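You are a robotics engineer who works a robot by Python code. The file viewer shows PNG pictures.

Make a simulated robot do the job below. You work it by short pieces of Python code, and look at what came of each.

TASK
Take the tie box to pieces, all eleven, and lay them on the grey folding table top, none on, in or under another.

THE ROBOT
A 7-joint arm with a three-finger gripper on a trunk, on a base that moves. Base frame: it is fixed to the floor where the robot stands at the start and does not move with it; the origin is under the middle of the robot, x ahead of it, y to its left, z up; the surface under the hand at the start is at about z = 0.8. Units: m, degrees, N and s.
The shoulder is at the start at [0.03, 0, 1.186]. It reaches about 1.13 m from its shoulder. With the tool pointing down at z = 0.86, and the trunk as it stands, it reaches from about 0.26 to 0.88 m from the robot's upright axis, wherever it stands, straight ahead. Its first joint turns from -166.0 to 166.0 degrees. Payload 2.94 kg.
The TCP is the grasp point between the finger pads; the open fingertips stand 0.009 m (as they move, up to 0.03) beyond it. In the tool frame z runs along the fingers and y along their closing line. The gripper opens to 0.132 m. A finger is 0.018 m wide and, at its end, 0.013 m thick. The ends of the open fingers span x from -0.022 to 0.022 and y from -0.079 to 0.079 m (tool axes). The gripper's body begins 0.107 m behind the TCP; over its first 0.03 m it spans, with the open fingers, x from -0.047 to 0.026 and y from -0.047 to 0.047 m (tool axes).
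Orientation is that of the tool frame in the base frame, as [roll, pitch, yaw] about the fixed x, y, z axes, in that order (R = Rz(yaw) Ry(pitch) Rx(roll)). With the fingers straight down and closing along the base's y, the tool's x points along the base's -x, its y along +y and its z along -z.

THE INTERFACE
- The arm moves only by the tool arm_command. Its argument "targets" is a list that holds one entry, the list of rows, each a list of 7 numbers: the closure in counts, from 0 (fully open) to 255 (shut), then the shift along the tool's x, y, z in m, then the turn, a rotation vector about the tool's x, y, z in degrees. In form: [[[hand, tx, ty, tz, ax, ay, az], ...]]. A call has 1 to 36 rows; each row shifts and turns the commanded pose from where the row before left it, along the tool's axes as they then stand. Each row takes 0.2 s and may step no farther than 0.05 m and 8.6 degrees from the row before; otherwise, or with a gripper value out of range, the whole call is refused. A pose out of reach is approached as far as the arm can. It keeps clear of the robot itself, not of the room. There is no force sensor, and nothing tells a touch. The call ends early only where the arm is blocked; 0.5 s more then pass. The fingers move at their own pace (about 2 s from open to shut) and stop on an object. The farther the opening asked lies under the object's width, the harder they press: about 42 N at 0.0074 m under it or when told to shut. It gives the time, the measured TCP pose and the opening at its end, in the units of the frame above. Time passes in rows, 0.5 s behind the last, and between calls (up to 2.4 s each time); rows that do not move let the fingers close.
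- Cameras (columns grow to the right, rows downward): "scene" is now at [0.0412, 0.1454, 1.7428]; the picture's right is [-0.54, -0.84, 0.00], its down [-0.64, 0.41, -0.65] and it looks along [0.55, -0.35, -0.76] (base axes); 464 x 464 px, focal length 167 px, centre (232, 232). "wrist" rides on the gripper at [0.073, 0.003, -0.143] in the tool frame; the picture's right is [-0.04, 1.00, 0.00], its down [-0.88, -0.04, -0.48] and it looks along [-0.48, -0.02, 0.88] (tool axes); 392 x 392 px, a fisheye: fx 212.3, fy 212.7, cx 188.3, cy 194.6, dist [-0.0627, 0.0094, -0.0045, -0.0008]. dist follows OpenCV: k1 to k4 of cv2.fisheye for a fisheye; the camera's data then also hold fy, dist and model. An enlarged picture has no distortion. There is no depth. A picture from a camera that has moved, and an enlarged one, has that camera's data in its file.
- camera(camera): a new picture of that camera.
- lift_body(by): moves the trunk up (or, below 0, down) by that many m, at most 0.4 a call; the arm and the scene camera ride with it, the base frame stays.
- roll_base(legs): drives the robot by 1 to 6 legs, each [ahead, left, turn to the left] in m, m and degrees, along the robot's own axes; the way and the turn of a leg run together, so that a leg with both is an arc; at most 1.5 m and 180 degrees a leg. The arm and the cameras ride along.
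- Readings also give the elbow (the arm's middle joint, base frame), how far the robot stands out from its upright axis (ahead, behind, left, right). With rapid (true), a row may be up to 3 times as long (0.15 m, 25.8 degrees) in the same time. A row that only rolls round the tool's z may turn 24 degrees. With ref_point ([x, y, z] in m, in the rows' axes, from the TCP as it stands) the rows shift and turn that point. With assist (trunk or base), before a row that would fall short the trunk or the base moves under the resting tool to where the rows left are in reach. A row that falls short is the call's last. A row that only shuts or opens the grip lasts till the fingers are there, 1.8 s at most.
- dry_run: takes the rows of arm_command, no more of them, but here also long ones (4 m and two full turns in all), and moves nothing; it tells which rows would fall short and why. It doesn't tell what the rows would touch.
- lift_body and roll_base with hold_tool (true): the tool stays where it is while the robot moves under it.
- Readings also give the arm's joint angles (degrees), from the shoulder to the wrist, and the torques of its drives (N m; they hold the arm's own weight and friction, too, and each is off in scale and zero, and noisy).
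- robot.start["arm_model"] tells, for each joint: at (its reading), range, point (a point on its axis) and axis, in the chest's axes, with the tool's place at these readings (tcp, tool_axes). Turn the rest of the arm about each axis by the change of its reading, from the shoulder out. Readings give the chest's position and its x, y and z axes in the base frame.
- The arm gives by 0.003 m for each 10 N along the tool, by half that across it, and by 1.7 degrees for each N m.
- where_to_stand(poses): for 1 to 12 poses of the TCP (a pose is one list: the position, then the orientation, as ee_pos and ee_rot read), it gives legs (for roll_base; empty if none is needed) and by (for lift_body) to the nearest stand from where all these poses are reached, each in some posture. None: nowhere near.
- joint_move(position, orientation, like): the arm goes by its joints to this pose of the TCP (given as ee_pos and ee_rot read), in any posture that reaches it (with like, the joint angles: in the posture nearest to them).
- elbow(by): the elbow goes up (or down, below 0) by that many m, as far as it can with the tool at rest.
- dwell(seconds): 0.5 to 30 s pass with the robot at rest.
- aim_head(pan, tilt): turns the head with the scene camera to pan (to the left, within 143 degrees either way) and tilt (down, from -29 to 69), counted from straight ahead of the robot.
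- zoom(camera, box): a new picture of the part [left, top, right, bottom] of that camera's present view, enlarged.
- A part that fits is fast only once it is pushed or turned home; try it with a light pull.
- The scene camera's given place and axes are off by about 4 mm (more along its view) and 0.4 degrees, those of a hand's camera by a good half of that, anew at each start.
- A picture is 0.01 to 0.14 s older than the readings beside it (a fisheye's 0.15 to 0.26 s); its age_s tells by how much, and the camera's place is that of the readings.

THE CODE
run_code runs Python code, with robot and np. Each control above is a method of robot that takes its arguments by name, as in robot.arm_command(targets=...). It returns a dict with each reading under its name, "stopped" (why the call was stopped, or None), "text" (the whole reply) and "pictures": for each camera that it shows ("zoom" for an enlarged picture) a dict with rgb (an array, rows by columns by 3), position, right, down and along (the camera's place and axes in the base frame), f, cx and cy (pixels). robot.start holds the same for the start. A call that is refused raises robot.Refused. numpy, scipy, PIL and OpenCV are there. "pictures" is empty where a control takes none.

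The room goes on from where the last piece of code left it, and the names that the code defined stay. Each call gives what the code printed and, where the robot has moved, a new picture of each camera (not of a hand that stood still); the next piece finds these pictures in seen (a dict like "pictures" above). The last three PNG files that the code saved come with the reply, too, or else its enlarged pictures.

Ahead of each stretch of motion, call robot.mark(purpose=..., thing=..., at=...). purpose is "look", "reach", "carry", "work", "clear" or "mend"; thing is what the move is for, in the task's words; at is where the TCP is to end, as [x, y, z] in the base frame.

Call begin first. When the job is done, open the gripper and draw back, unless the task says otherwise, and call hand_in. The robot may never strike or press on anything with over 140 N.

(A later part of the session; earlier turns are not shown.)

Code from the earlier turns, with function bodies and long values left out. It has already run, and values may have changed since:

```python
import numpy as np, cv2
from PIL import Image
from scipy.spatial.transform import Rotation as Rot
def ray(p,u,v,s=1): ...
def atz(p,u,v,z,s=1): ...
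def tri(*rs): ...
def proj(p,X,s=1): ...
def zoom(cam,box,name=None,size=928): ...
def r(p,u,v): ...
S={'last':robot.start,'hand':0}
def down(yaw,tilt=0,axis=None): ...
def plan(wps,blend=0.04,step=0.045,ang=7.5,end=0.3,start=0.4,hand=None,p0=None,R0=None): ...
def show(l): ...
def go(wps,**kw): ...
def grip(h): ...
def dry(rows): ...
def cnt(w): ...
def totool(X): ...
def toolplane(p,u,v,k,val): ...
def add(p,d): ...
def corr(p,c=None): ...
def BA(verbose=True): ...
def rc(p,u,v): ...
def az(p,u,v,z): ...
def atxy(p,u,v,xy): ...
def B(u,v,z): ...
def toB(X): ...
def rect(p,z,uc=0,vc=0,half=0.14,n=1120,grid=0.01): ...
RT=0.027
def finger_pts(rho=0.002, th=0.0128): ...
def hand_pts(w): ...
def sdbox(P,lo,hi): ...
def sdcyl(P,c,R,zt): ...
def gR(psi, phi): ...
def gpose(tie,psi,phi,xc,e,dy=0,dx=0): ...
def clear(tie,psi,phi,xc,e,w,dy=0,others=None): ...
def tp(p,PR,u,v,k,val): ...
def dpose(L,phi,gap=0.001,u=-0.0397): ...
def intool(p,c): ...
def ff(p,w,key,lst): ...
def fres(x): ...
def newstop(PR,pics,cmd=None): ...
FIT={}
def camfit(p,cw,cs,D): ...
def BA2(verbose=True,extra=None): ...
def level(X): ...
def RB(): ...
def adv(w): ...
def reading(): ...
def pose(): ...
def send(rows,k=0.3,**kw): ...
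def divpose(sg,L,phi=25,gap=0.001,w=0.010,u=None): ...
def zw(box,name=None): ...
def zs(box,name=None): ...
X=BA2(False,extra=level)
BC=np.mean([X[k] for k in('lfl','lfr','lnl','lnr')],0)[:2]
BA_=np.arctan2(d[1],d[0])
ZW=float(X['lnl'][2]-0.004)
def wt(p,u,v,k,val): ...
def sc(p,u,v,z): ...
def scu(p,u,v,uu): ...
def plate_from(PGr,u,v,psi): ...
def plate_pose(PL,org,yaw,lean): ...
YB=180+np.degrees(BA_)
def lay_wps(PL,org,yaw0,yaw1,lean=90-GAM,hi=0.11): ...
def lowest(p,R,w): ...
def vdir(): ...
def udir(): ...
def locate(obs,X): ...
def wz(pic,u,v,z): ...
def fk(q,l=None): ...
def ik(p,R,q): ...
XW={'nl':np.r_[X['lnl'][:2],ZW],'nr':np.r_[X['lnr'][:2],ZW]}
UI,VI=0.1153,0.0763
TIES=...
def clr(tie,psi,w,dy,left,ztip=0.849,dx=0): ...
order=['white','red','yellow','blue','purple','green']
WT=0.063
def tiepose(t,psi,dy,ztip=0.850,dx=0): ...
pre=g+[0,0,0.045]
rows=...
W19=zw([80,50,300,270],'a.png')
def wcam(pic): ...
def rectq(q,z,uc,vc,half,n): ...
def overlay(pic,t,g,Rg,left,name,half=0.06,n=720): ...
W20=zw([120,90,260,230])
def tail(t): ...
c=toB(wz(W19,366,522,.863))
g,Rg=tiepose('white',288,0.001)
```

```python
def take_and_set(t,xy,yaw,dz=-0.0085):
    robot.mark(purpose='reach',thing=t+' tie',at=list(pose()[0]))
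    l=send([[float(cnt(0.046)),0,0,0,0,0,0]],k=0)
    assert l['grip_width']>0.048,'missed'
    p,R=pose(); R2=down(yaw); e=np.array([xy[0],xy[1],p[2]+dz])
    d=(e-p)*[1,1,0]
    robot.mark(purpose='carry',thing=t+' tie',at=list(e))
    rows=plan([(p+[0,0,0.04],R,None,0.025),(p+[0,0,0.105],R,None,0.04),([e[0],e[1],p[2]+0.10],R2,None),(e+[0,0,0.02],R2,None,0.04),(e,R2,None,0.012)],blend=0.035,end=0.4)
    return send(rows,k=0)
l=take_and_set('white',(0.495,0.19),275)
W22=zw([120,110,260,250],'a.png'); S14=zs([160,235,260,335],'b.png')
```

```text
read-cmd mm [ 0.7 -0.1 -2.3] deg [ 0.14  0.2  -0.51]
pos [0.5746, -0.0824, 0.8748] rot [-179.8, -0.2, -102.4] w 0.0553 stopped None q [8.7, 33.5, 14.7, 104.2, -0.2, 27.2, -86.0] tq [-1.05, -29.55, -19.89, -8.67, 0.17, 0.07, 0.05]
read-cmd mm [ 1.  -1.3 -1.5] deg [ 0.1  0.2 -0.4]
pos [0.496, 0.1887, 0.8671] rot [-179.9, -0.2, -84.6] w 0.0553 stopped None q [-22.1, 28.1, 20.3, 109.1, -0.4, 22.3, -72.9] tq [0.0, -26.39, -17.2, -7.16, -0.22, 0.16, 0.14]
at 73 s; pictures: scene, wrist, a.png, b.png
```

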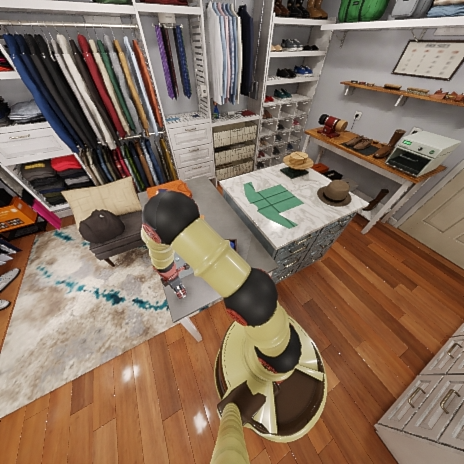

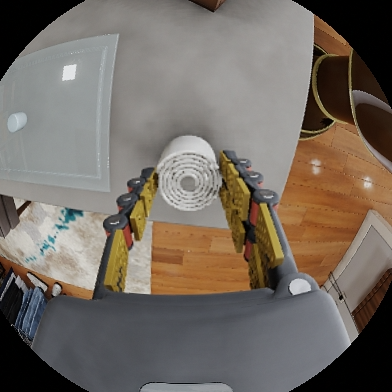

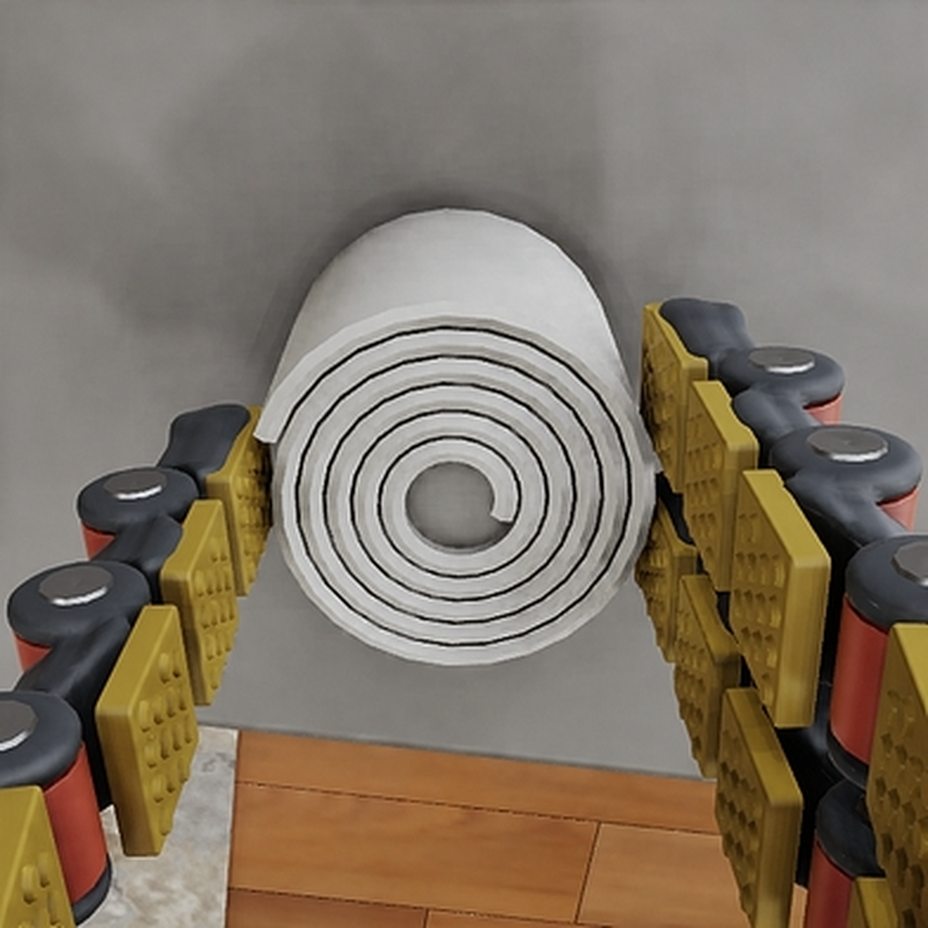

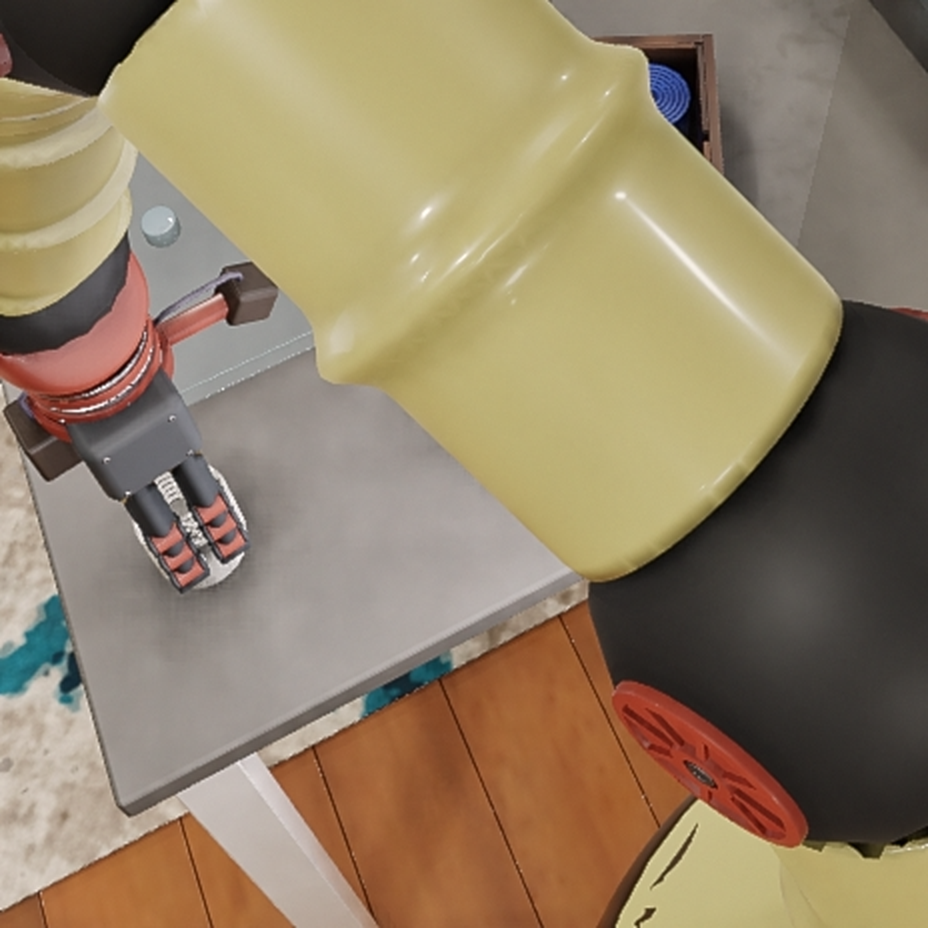

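```python
RT=0.028; left=['red','yellow','blue','purple','green']
def best_dy(t,psi,left):
    c=max((clr(t,psi,WT,dy,left,0.851,dx),dy,dx) for dy in np.arange(-.005,.0051,.00025) for dx in(np.arange(-.002,.0021,.0005) if t not in('white','yellow') else [0]))
    print(t,'clear mm',round(c[0]*1000,1),'dy',round(c[1]*1000,2),'dx',round(c[2]*1000,2)); return c[1],c[2]
def release_and_go(tprev,t,psi,left,h=0.033):
    p,R=pose(); dy,dx=best_dy(t,psi,left); g,Rg=tiepose(t,psi,dy,0.851,dx); pre=g+[0,0,h]
    robot.mark(purpose='clear',thing=tprev+' tie',at=list(p+[0,0,0.04]))
    send([[float(cnt(WT)),0,0,0,0,0,0]]+plan([(p+[0,0,0.035],R,cnt(WT),0.035)],end=0.9,start=0.5),k=0.2)
    p,R=pose()
    robot.mark(purpose='reach',thing=t+' tie',at=list(pre))
    rows=plan([([p[0],p[1],0.945],R,None),([pre[0],pre[1],0.95],Rg,None),(pre,Rg,None,0.025)],blend=0.03,start=0.7)
    send(rows); return g,Rg
g,Rg=release_and_go('white','red',315,left)
W23=zw([110,95,260,245],'b.png')
overlay(W23,'red',g,Rg,left,'a.png')
```

```text
red clear mm 1.4 dy 2.0 dx 0.0
read-cmd mm [ 1.5 -1.1 -2.1] deg [ 0.   0.2 -0.4]
pos [0.4965, 0.1889, 0.9015] rot [180.0, -0.2, -84.6] w 0.063 stopped None q [-22.1, 24.7, 18.9, 110.2, -0.4, 25.9, -72.9] tq [-0.78, -26.23, -18.46, -8.11, 0.0, 0.11, 0.03]
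read-cmd mm [ 2.  -2.1 -0.7] deg [ 0.1   0.2  -0.06]
pos [0.6317, -0.1272, 0.9113] rot [-179.9, -0.2, -75.8] w 0.063 stopped None q [11.9, 35.8, 12.5, 94.7, -0.1, 36.6, -116.1] tq [-1.08, -32.13, -18.06, -11.12, -0.03, 0.19, -0.06]
at 77 s; pictures: scene, wrist, b.png, a.png
```

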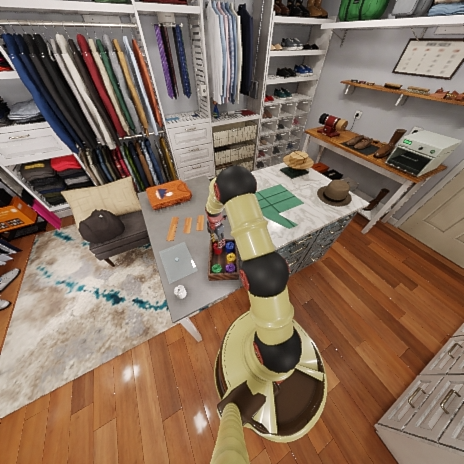

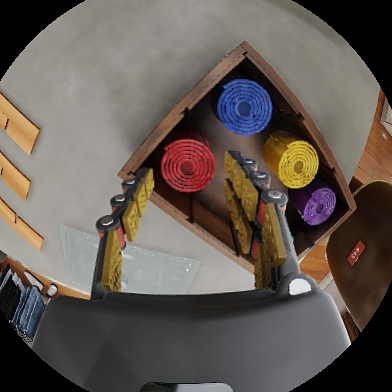

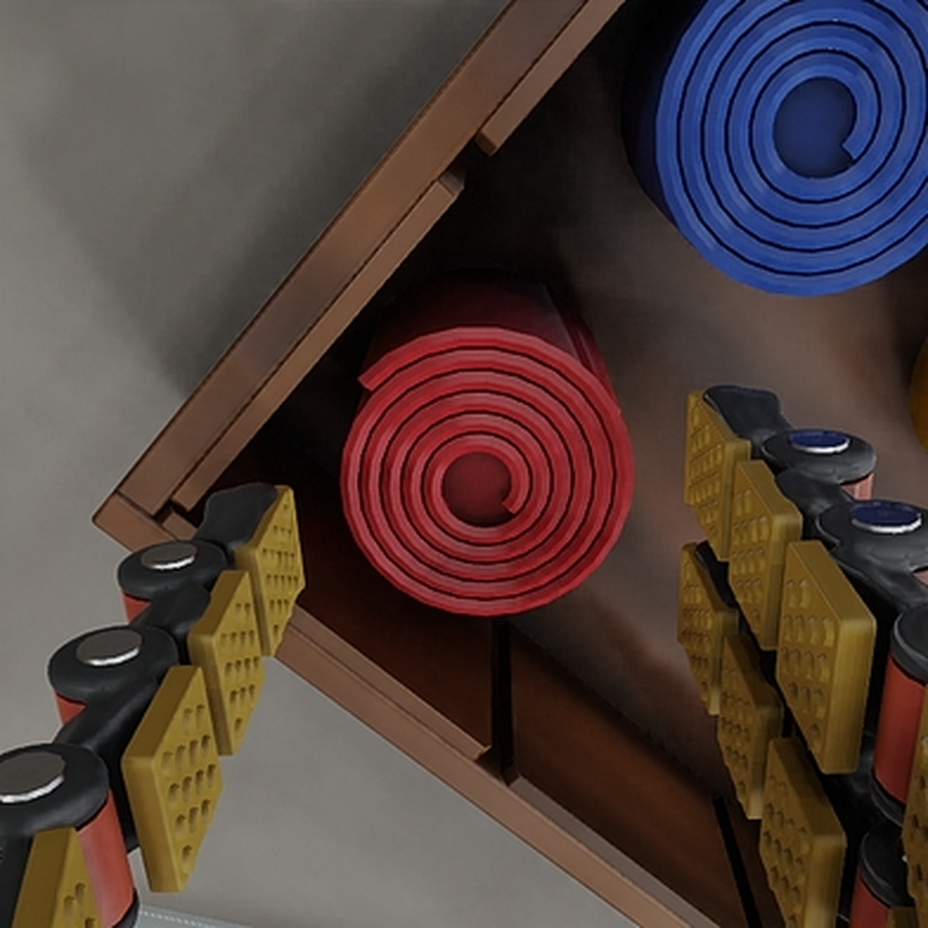

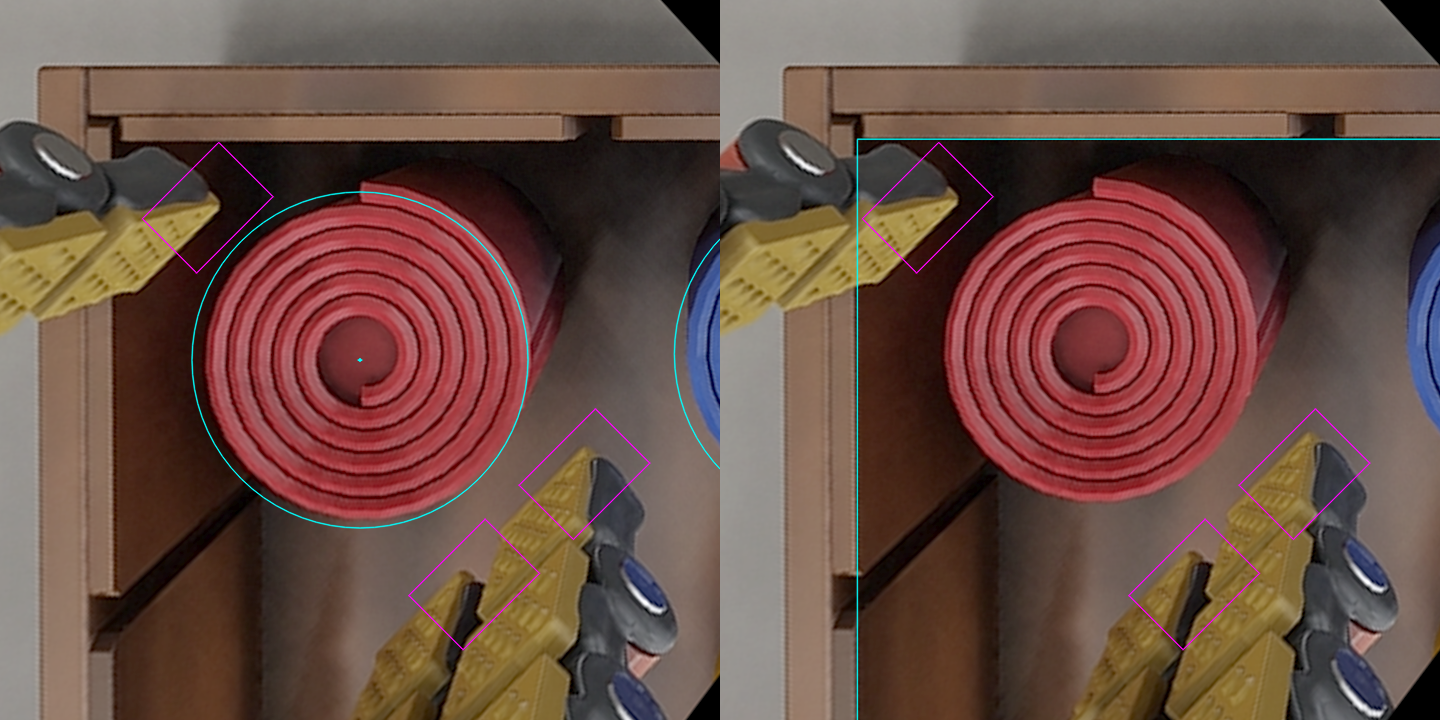

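```python
g=g+Rg.apply([0,0.0004,0])
robot.mark(purpose='reach',thing='red tie',at=list(g))
l=send(plan([(g+[0,0,0.022],Rg,None,0.012),(g,Rg,None,0.009)],blend=0.004),k=0)
W24=zw([110,110,260,260],'a.png')
```

```text
read-cmd mm [ 1.6  0.2 -1.4] deg [0.1  0.2  0.04]
pos [0.6309, -0.125, 0.8776] rot [-179.9, -0.2, -75.9] w 0.063 stopped None q [11.9, 38.3, 13.9, 93.8, -0.1, 33.5, -116.0] tq [-0.16, -32.36, -21.48, -9.59, 0.03, -0.09, 0.01]
at 78 s; pictures: scene, wrist, a.png
```

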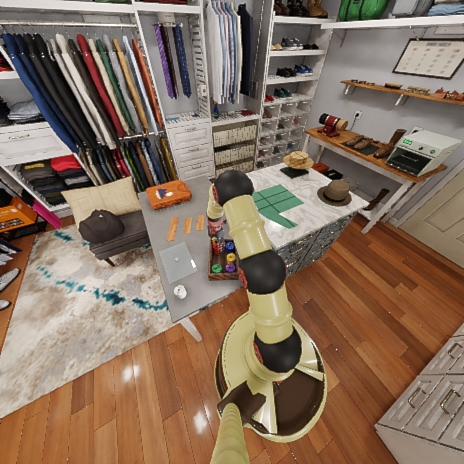

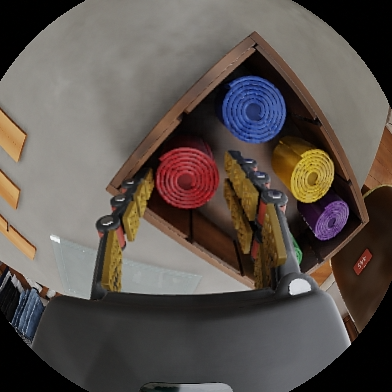

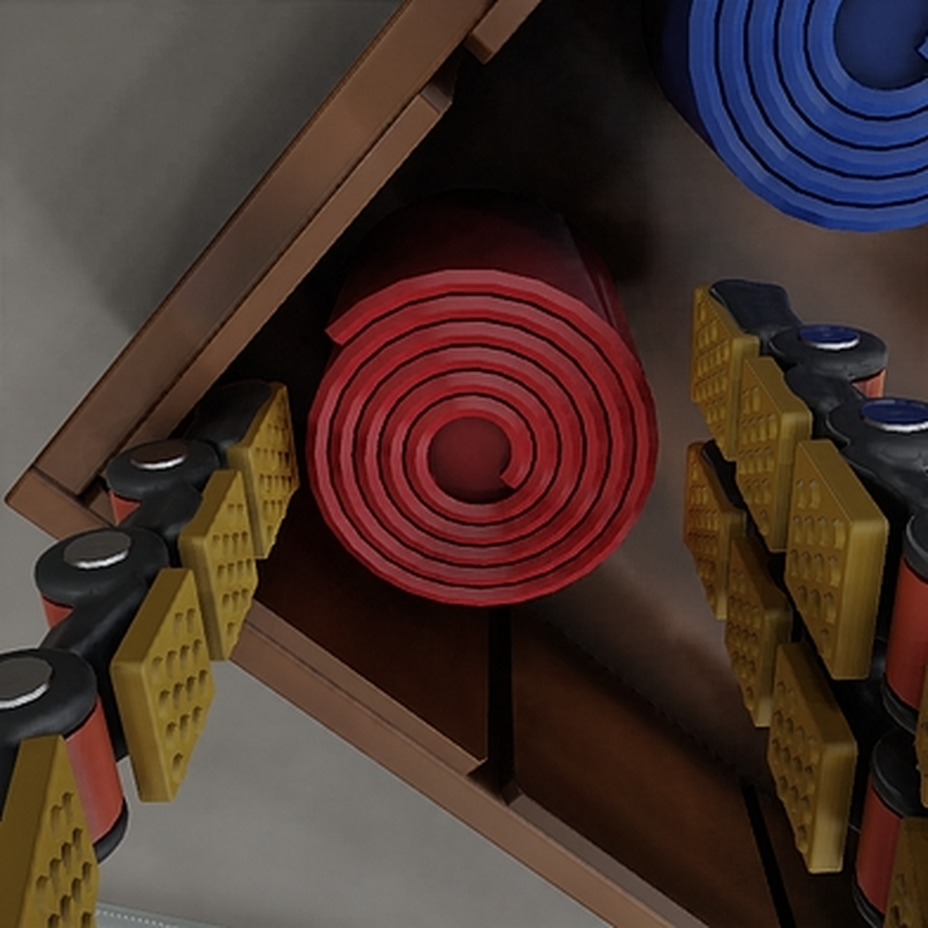

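```python
l=take_and_set('red',B(0.205,0.05,0)[:2],255)
print(l['grip_width']); assert l['grip_width']>0.05 and not l['stopped']
left=['yellow','blue','purple','green']; TIES['yellow']=(-0.007,-0.0462)
g,Rg=release_and_go('red','yellow',264,left)
W25=zw([110,85,270,245])
overlay(W25,'yellow',g,Rg,left,'a.png')
```

```text
read-cmd mm [ 1.7  0.4 -0.9] deg [0.1  0.2  0.04]
pos [0.631, -0.1248, 0.8781] rot [-179.9, -0.2, -75.9] w 0.0544 stopped None q [11.9, 38.3, 13.8, 93.8, -0.1, 33.6, -115.9] tq [-0.99, -32.7, -20.2, -8.88, 0.02, 0.2, 0.02]
read-cmd mm [ 1.3 -0.4 -1. ] deg [-0.1  0.  -0.4]
pos [0.7471, -0.1807, 0.8695] rot [179.9, 0.0, -104.6] w 0.0544 stopped None q [14.3, 53.9, 8.1, 70.0, 0.1, 47.7, -89.7] tq [-0.85, -38.46, -24.07, -11.13, 0.03, -0.15, 0.1]
0.0544
yellow clear mm 2.0 dy -1.75 dx 0
read-cmd mm [ 0.3 -0.2 -1.4] deg [-0.1  0.  -0.4]
pos [0.7461, -0.1805, 0.9041] rot [179.9, 0.0, -104.6] w 0.0628 stopped None q [14.2, 51.2, 7.5, 70.8, 0.1, 50.2, -89.7] tq [-0.9, -39.33, -23.69, -12.22, 0.1, 0.0, 0.12]
read-cmd mm [ 1.4 -1.1 -1.7] deg [-0.2   0.1  -0.06]
pos [0.5173, -0.1563, 0.9103] rot [179.8, -0.1, -126.8] w 0.0628 stopped None q [17.8, 23.1, 21.3, 107.2, 0.0, 28.2, -71.0] tq [-0.93, -26.53, -19.13, -8.69, 0.06, 0.13, 0.03]
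at 87 s; pictures: scene, wrist, a.png
```

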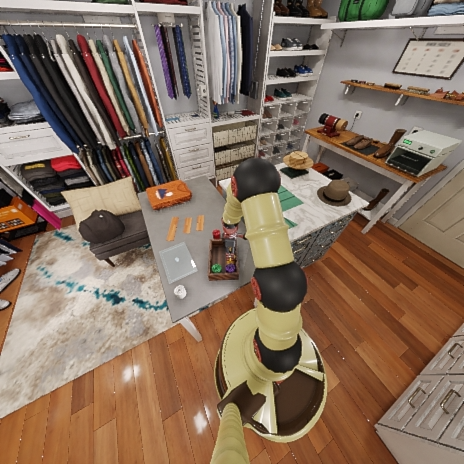

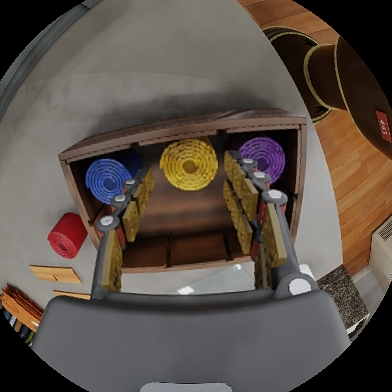

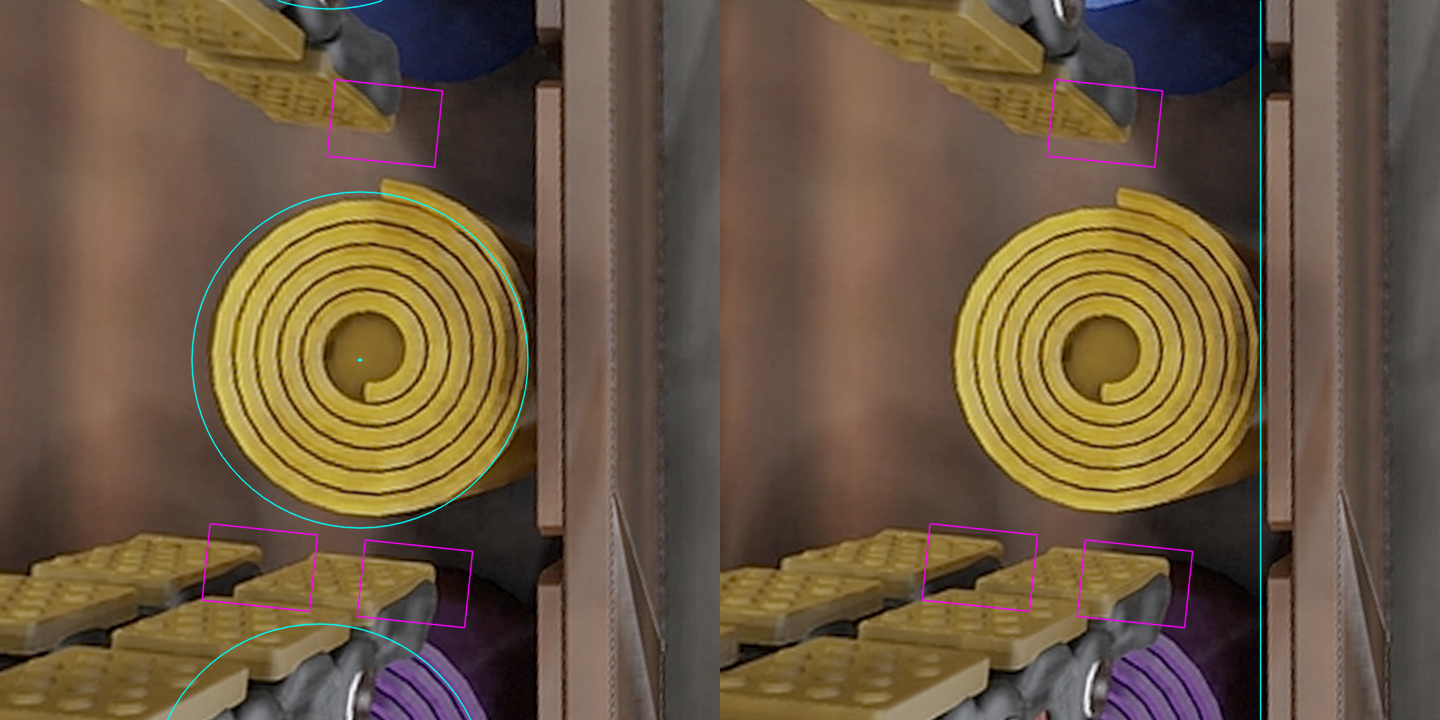

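```python
def nudge(du,dv):
    """picture shows things du,dv off the model -> the hand is off by the opposite"""
    p,R=pose(); S['est']=(p-udir()*du-vdir()*dv,R)
def descend(t,g,Rg,box=[110,110,260,260]):
    robot.mark(purpose='reach',thing=t+' tie',at=list(g))
    l=send(plan([(g+[0,0,0.022],Rg,None,0.012),(g,Rg,None,0.009)],blend=0.004),k=0)
    return zw(box,'a.png')
nudge(0.0009,-0.0011)
W26=descend('yellow',g,Rg)
```

```text
read-cmd mm [ 0.9 -0.9 -1.8] deg [-0.1   0.1  -0.06]
pos [0.5168, -0.1561, 0.8772] rot [179.9, -0.1, -126.8] w 0.0628 stopped None q [17.9, 26.0, 22.9, 105.9, 0.0, 24.9, -71.1] tq [-1.29, -28.45, -18.58, -8.12, 0.12, 0.03, 0.02]
at 89 s; pictures: scene, wrist, a.png
```

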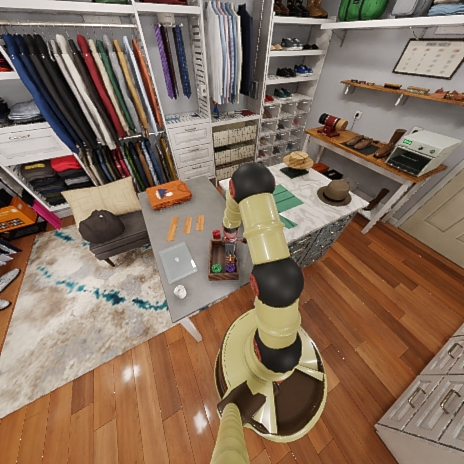

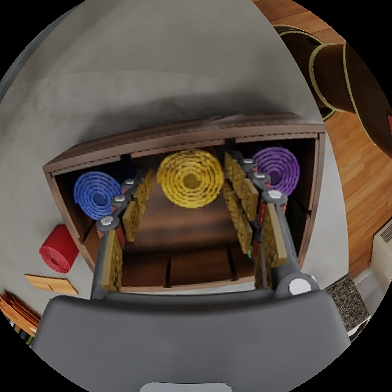

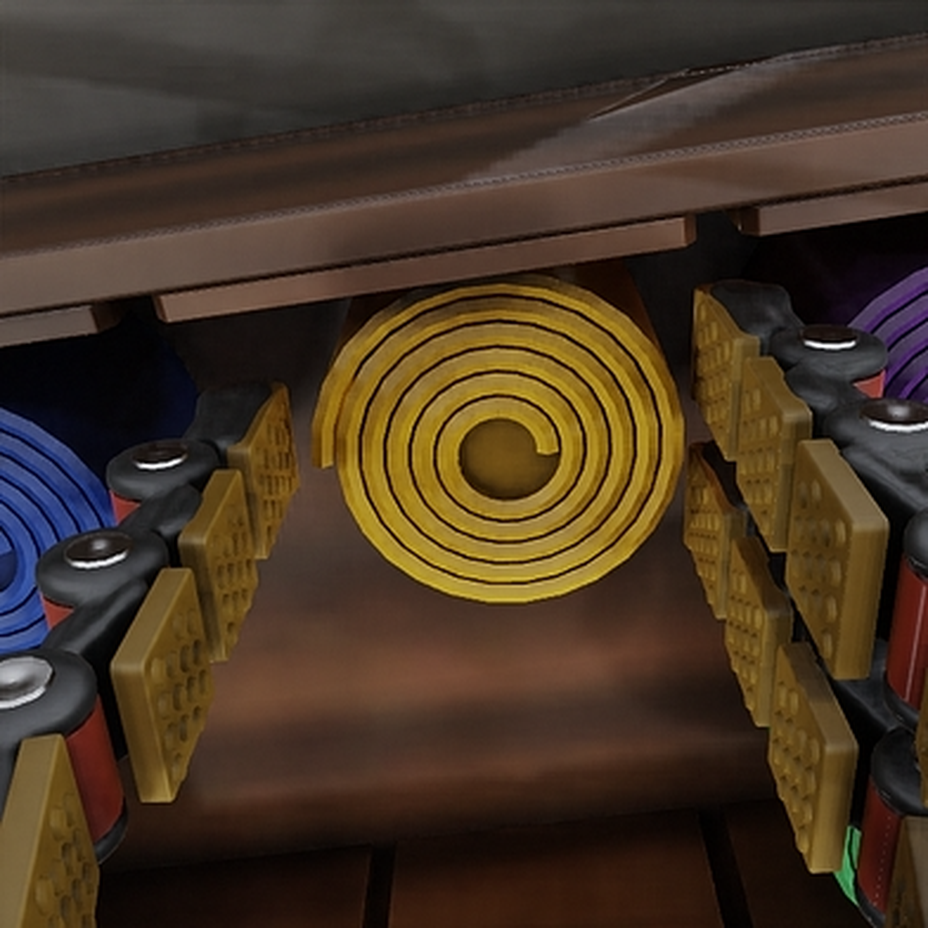

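```python
l=take_and_set('yellow',(0.495,-0.29),208)
assert l['grip_width']>0.05 and not l['stopped']
left=['blue','purple','green']; RT=0.0275
g,Rg=release_and_go('yellow','blue',225,left)
W27=zw([110,95,260,245])
overlay(W27,'blue',g,Rg,left,'a.png')
```

```text
read-cmd mm [ 0.9 -1.5 -1.1] deg [-0.2   0.   -0.06]
pos [0.5168, -0.1567, 0.8779] rot [179.8, 0.0, -126.8] w 0.0553 stopped None q [17.9, 27.5, 20.1, 107.6, 0.3, 24.7, -71.4] tq [-1.1, -27.0, -18.01, -7.23, 0.3, -0.05, -0.07]
read-cmd mm [ 1.  -2.1 -1.3] deg [ 0.1 -0.  -0.2]
pos [0.496, -0.2921, 0.8692] rot [-179.9, 0.0, -151.8] w 0.0553 stopped None q [32.2, 31.0, 20.3, 100.9, 0.3, 27.5, -60.6] tq [-1.72, -28.91, -19.14, -8.36, 0.29, -0.46, 0.0]
blue clear mm 0.8 dy 3.25 dx -0.5
read-cmd mm [ 1.1 -1.1 -2.3] deg [ 0.1 -0.  -0.2]
pos [0.4961, -0.2911, 0.9032] rot [-179.9, 0.0, -151.8] w 0.0628 stopped None q [32.2, 27.8, 19.2, 102.1, 0.3, 30.6, -60.6] tq [-1.13, -29.23, -19.87, -9.49, 0.18, 0.15, 0.09]
read-cmd mm [ 0.3  0.  -0.1] deg [-0.3   0.   -0.16]
pos [0.5913, -0.1909, 0.9119] rot [179.7, 0.0, -165.7] w 0.0628 stopped None q [19.1, 31.5, 17.6, 95.3, 0.7, 35.4, -34.0] tq [-0.35, -32.17, -21.0, -9.97, 0.3, 0.01, -0.07]
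at 97 s; pictures: scene, wrist, a.png
```

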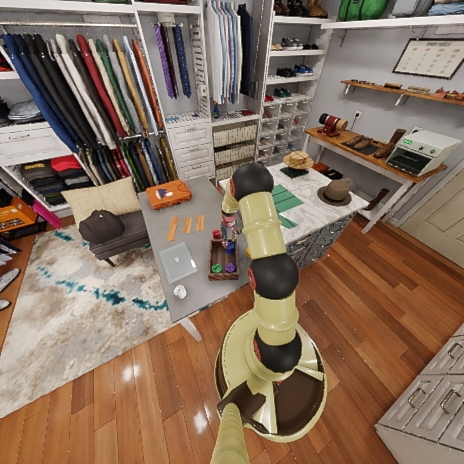

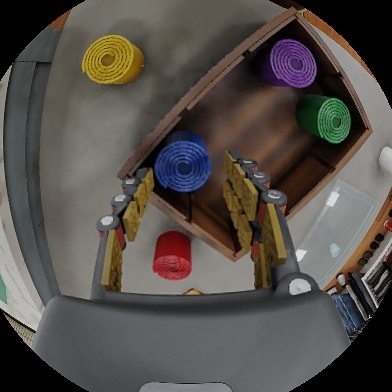

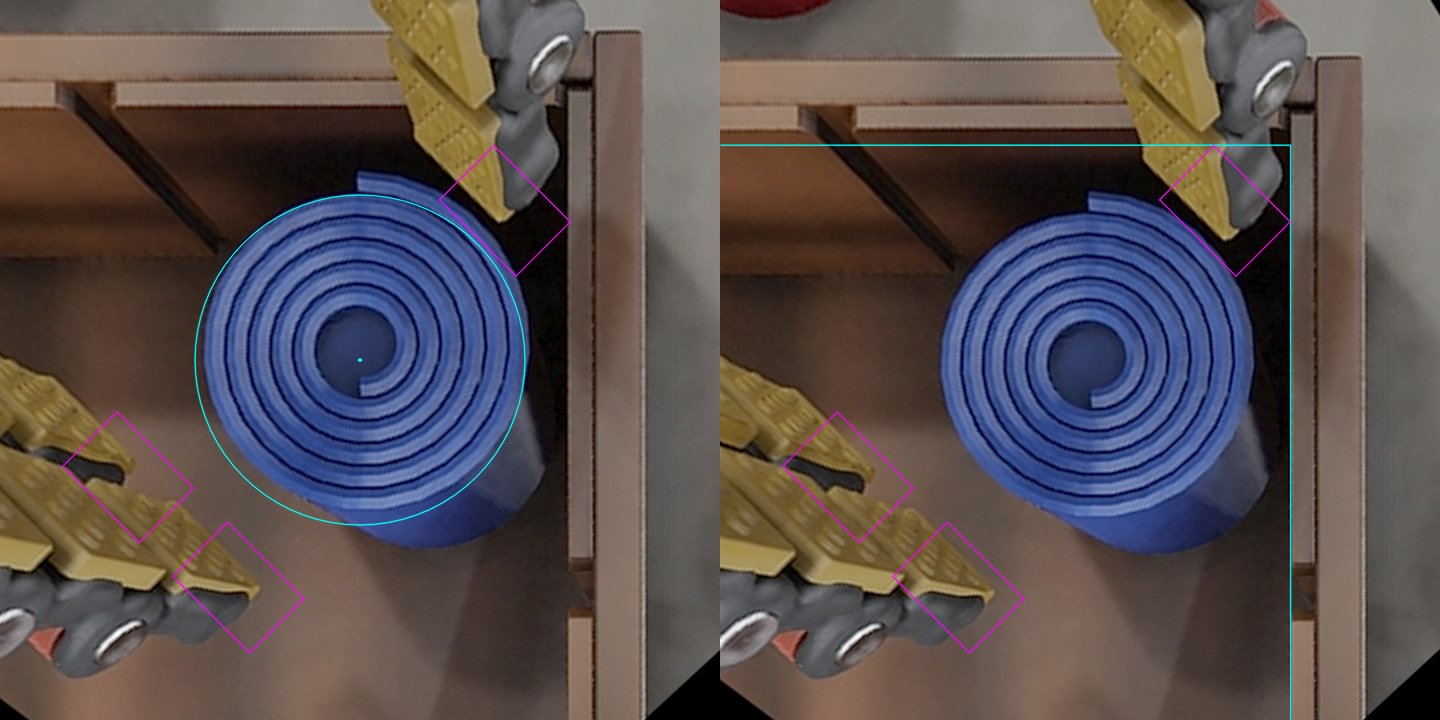

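```python
nudge(0.0025,-0.0002); TIES['blue']=(0.079,-0.0413)
dy,dx=best_dy('blue',225,left); g,Rg=tiepose('blue',225,dy-0.0003,0.851,dx)
overlay(W27,'blue',g,Rg,left,'b.png')
W28=descend('blue',g,Rg)
```

```text
blue clear mm 0.9 dy 3.0 dx -1.0
read-cmd mm [ 2.9 -2.   0.5] deg [-0.1  -0.4   0.34]
pos [0.594, -0.1932, 0.8795] rot [179.9, 0.4, -166.2] w 0.0628 stopped None q [19.2, 34.4, 18.8, 93.9, 0.4, 32.4, -33.3] tq [-0.43, -33.29, -21.2, -10.85, 0.13, -0.38, 0.01]
at 98 s; pictures: scene, wrist, b.png, a.png
```

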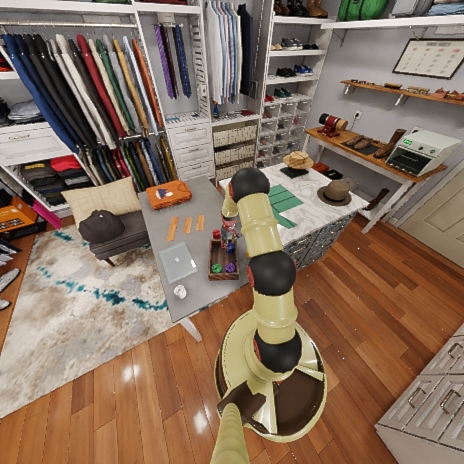

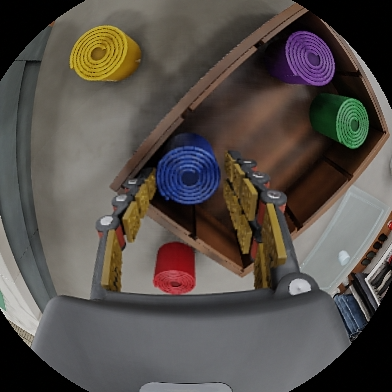

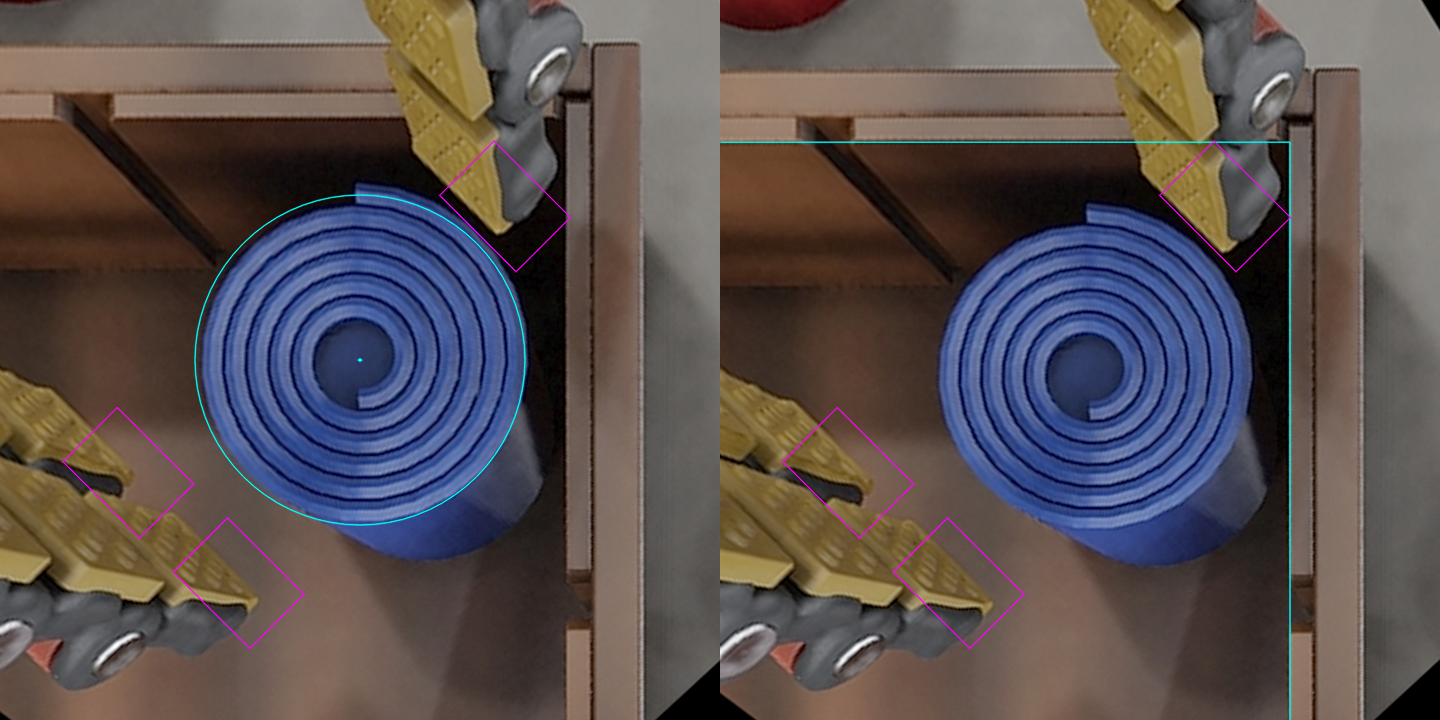

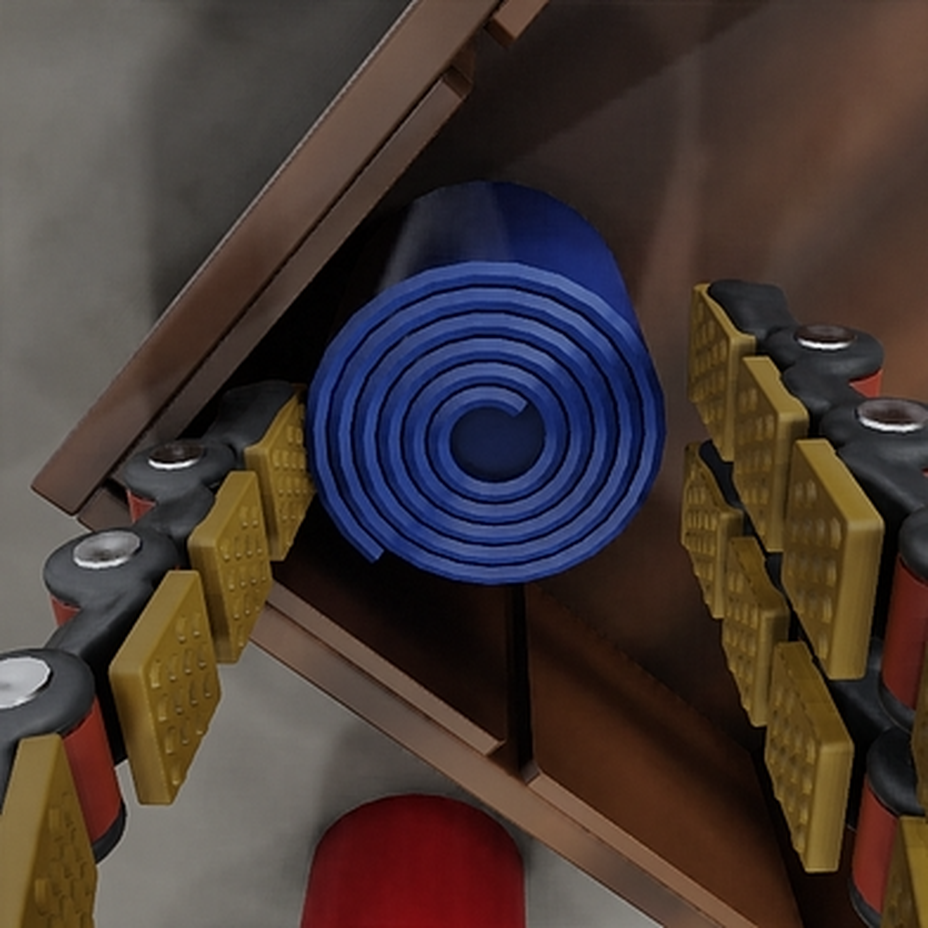

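```python
l=take_and_set('blue',B(0.205,-0.05,0)[:2],160)
W29=zw([110,110,260,260],'b.png')
assert l['grip_width']>0.05 and not l['stopped']
left=['purple','green']
g,Rg=release_and_go('blue','purple',135,left)
W30=zw([110,95,260,245])
overlay(W30,'purple',g,Rg,left,'a.png')
```

```text
read-cmd mm [ 3.3 -2.6 -0.7] deg [-0.   -0.3  -0.16]
pos [0.5944, -0.1938, 0.8783] rot [180.0, 0.3, -165.7] w 0.0549 stopped None q [19.2, 34.3, 18.8, 93.9, 0.5, 32.4, -33.8] tq [-1.15, -31.29, -18.98, -7.92, 0.03, 0.38, 0.07]
read-cmd mm [ 2.1 -1.9  0.8] deg [-0.1 -0.1 -0. ]
pos [0.6966, -0.268, 0.8713] rot [179.9, 0.1, 160.0] w 0.0549 stopped None q [22.0, 49.3, 12.8, 72.1, 0.2, 45.3, -2.2] tq [-1.0, -36.44, -22.26, -11.22, 0.13, -0.02, 0.02]
purple clear mm 1.5 dy 2.5 dx -0.5
read-cmd mm [ 2.3 -2.6 -0.1] deg [-0.1 -0.1 -0. ]
pos [0.6968, -0.2687, 0.9054] rot [179.9, 0.1, 160.0] w 0.0627 stopped None q [22.1, 46.8, 12.1, 72.8, 0.2, 47.8, -2.3] tq [-1.13, -36.69, -23.69, -12.02, 0.06, 0.1, 0.04]
read-cmd mm [ 0.7 -2.7 -0.3] deg [-0.1   0.   -0.06]
pos [0.4594, -0.1139, 0.9117] rot [179.9, 0.0, 104.2] w 0.0627 stopped None q [14.9, 14.4, 27.6, 114.3, 0.4, 23.4, 60.6] tq [-0.51, -22.56, -17.77, -8.25, 0.25, -0.04, -0.02]
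at 108 s; pictures: scene, wrist, b.png, a.png
```

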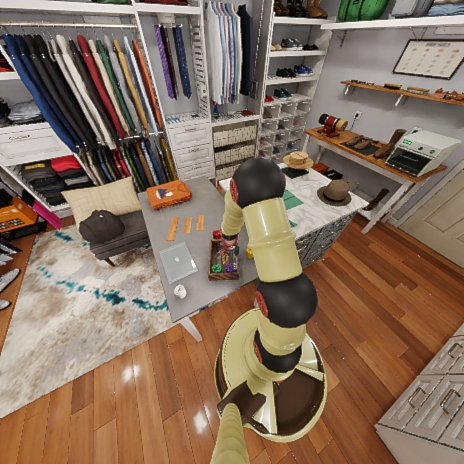

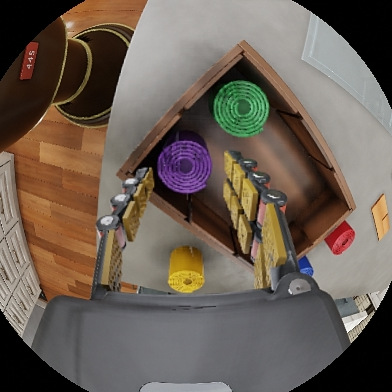

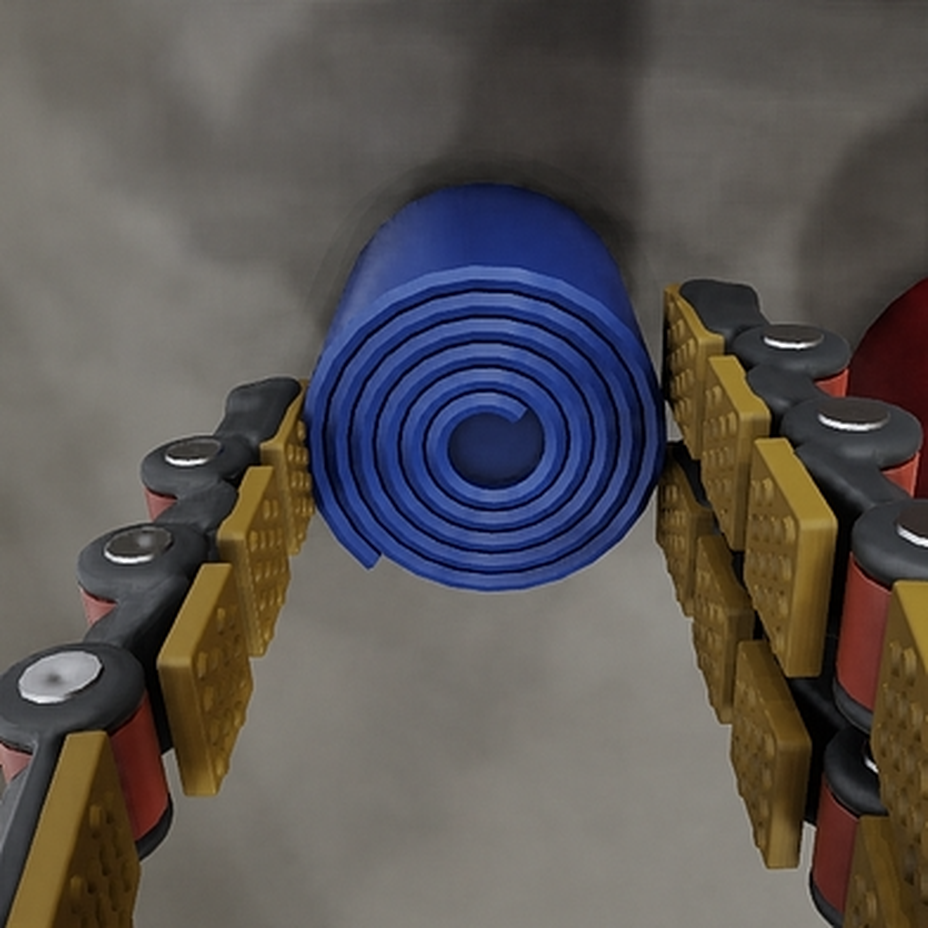

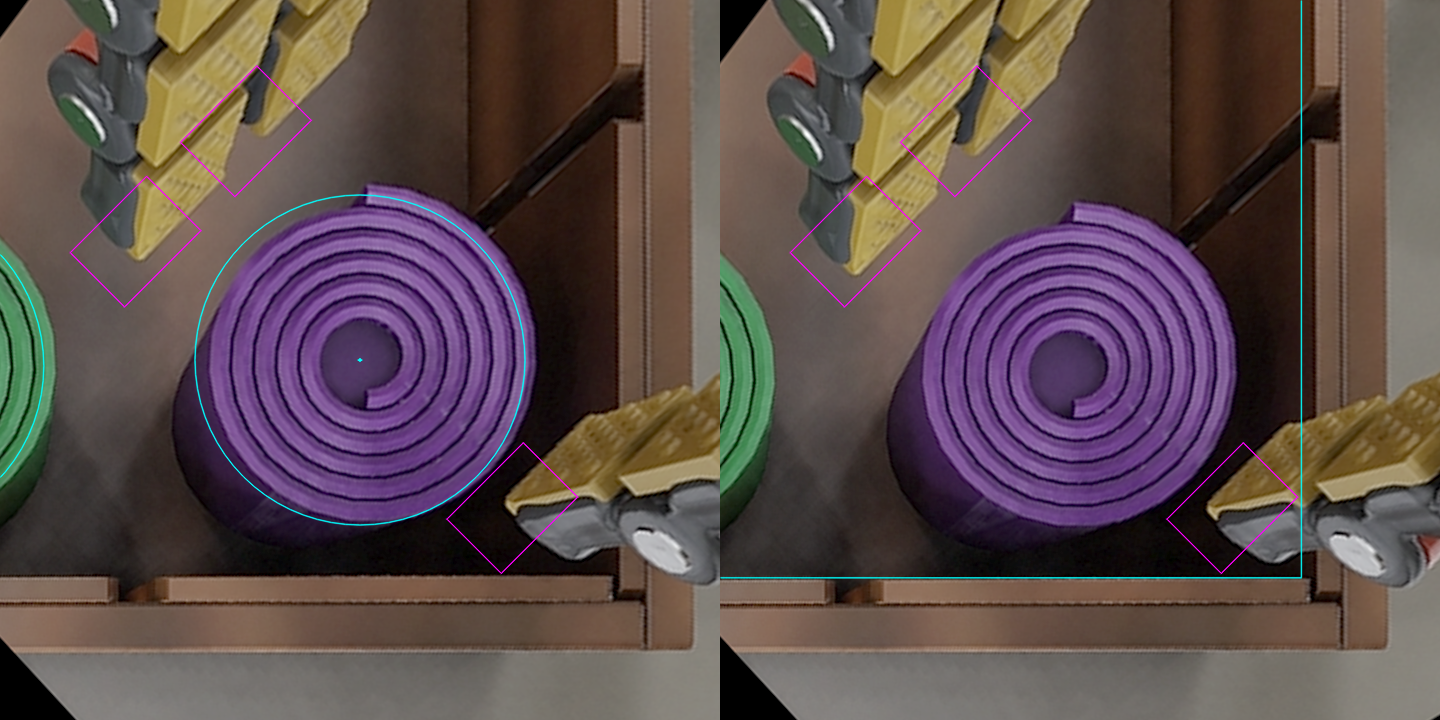

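```python
nudge(-0.0003,-0.002); TIES['purple']=(-0.079,-0.0389)
dy,dx=best_dy('purple',135,left); g,Rg=tiepose('purple',135,dy+0.0005,0.8515,dx)
W31=descend('purple',g,Rg)
```

```text
purple clear mm 1.5 dy 2.5 dx -1.0
read-cmd mm [-0.8 -3.1  0.6] deg [ 0.    0.   -0.06]
pos [0.4588, -0.1142, 0.8801] rot [-180.0, 0.0, 104.2] w 0.0627 stopped None q [15.1, 17.6, 29.5, 112.8, 0.4, 19.8, 60.3] tq [-0.39, -24.4, -17.54, -7.31, 0.11, -0.04, -0.07]
at 109 s; pictures: scene, wrist, a.png
```

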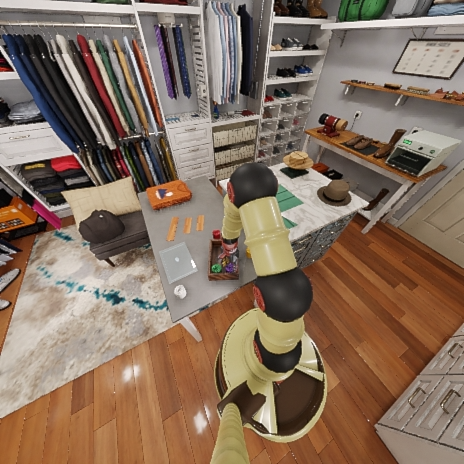

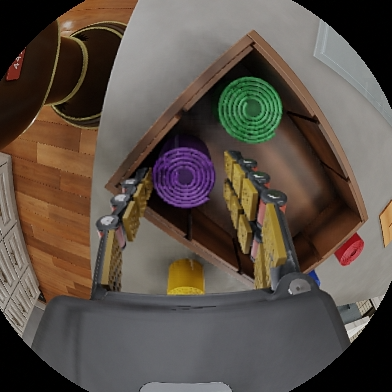

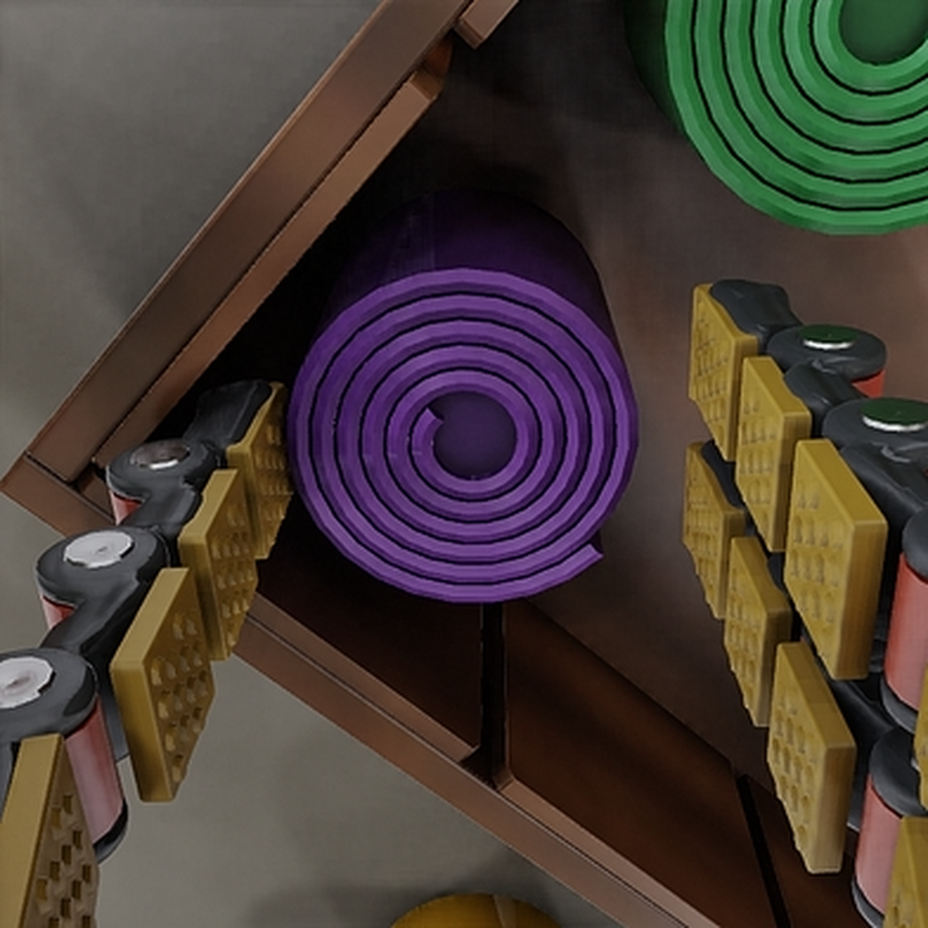

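```python
l=take_and_set('purple',(0.405,-0.245),68)
assert l['grip_width']>0.05 and not l['stopped']
left=['green']; RT=0.027
g,Rg=release_and_go('purple','green',45,left)
W32=zw([110,95,260,245])
overlay(W32,'green',g,Rg,left,'a.png')
```

```text
read-cmd mm [ 0.7 -2.4  0.9] deg [ 0.    0.   -0.06]
pos [0.4603, -0.1135, 0.8804] rot [-180.0, 0.0, 104.2] w 0.055 stopped None q [15.1, 17.6, 29.5, 112.8, 0.4, 19.9, 60.4] tq [-0.4, -23.04, -16.99, -7.36, 0.19, 0.01, 0.05]
read-cmd mm [ 0.1 -2.9  2.2] deg [-0.1  0.2  0.3]
pos [0.4051, -0.2479, 0.8732] rot [179.9, -0.2, 67.7] w 0.055 stopped None q [33.7, 19.0, 30.5, 111.2, 0.9, 19.1, 77.6] tq [-0.59, -23.45, -16.91, -7.04, -0.01, -0.15, -0.04]
green clear mm 0.9 dy 3.5 dx 0.0
read-cmd mm [-0.4 -2.2 -1.6] deg [-0.1  0.2  0.3]
pos [0.4046, -0.2472, 0.9044] rot [179.9, -0.2, 67.7] w 0.0629 stopped None q [33.8, 15.4, 28.9, 112.7, 0.6, 22.7, 77.9] tq [-0.75, -23.16, -18.36, -7.9, -0.02, 0.01, 0.07]
read-cmd mm [ 0.5 -2.   1.2] deg [0.1  0.1  0.24]
pos [0.4978, -0.0474, 0.9132] rot [-179.9, -0.1, 13.9] w 0.0629 stopped None q [6.0, 15.3, 28.6, 109.7, 0.4, 26.2, 159.7] tq [-0.89, -23.71, -18.19, -8.16, 0.17, -0.08, 0.05]
at 118 s; pictures: scene, wrist, a.png
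```

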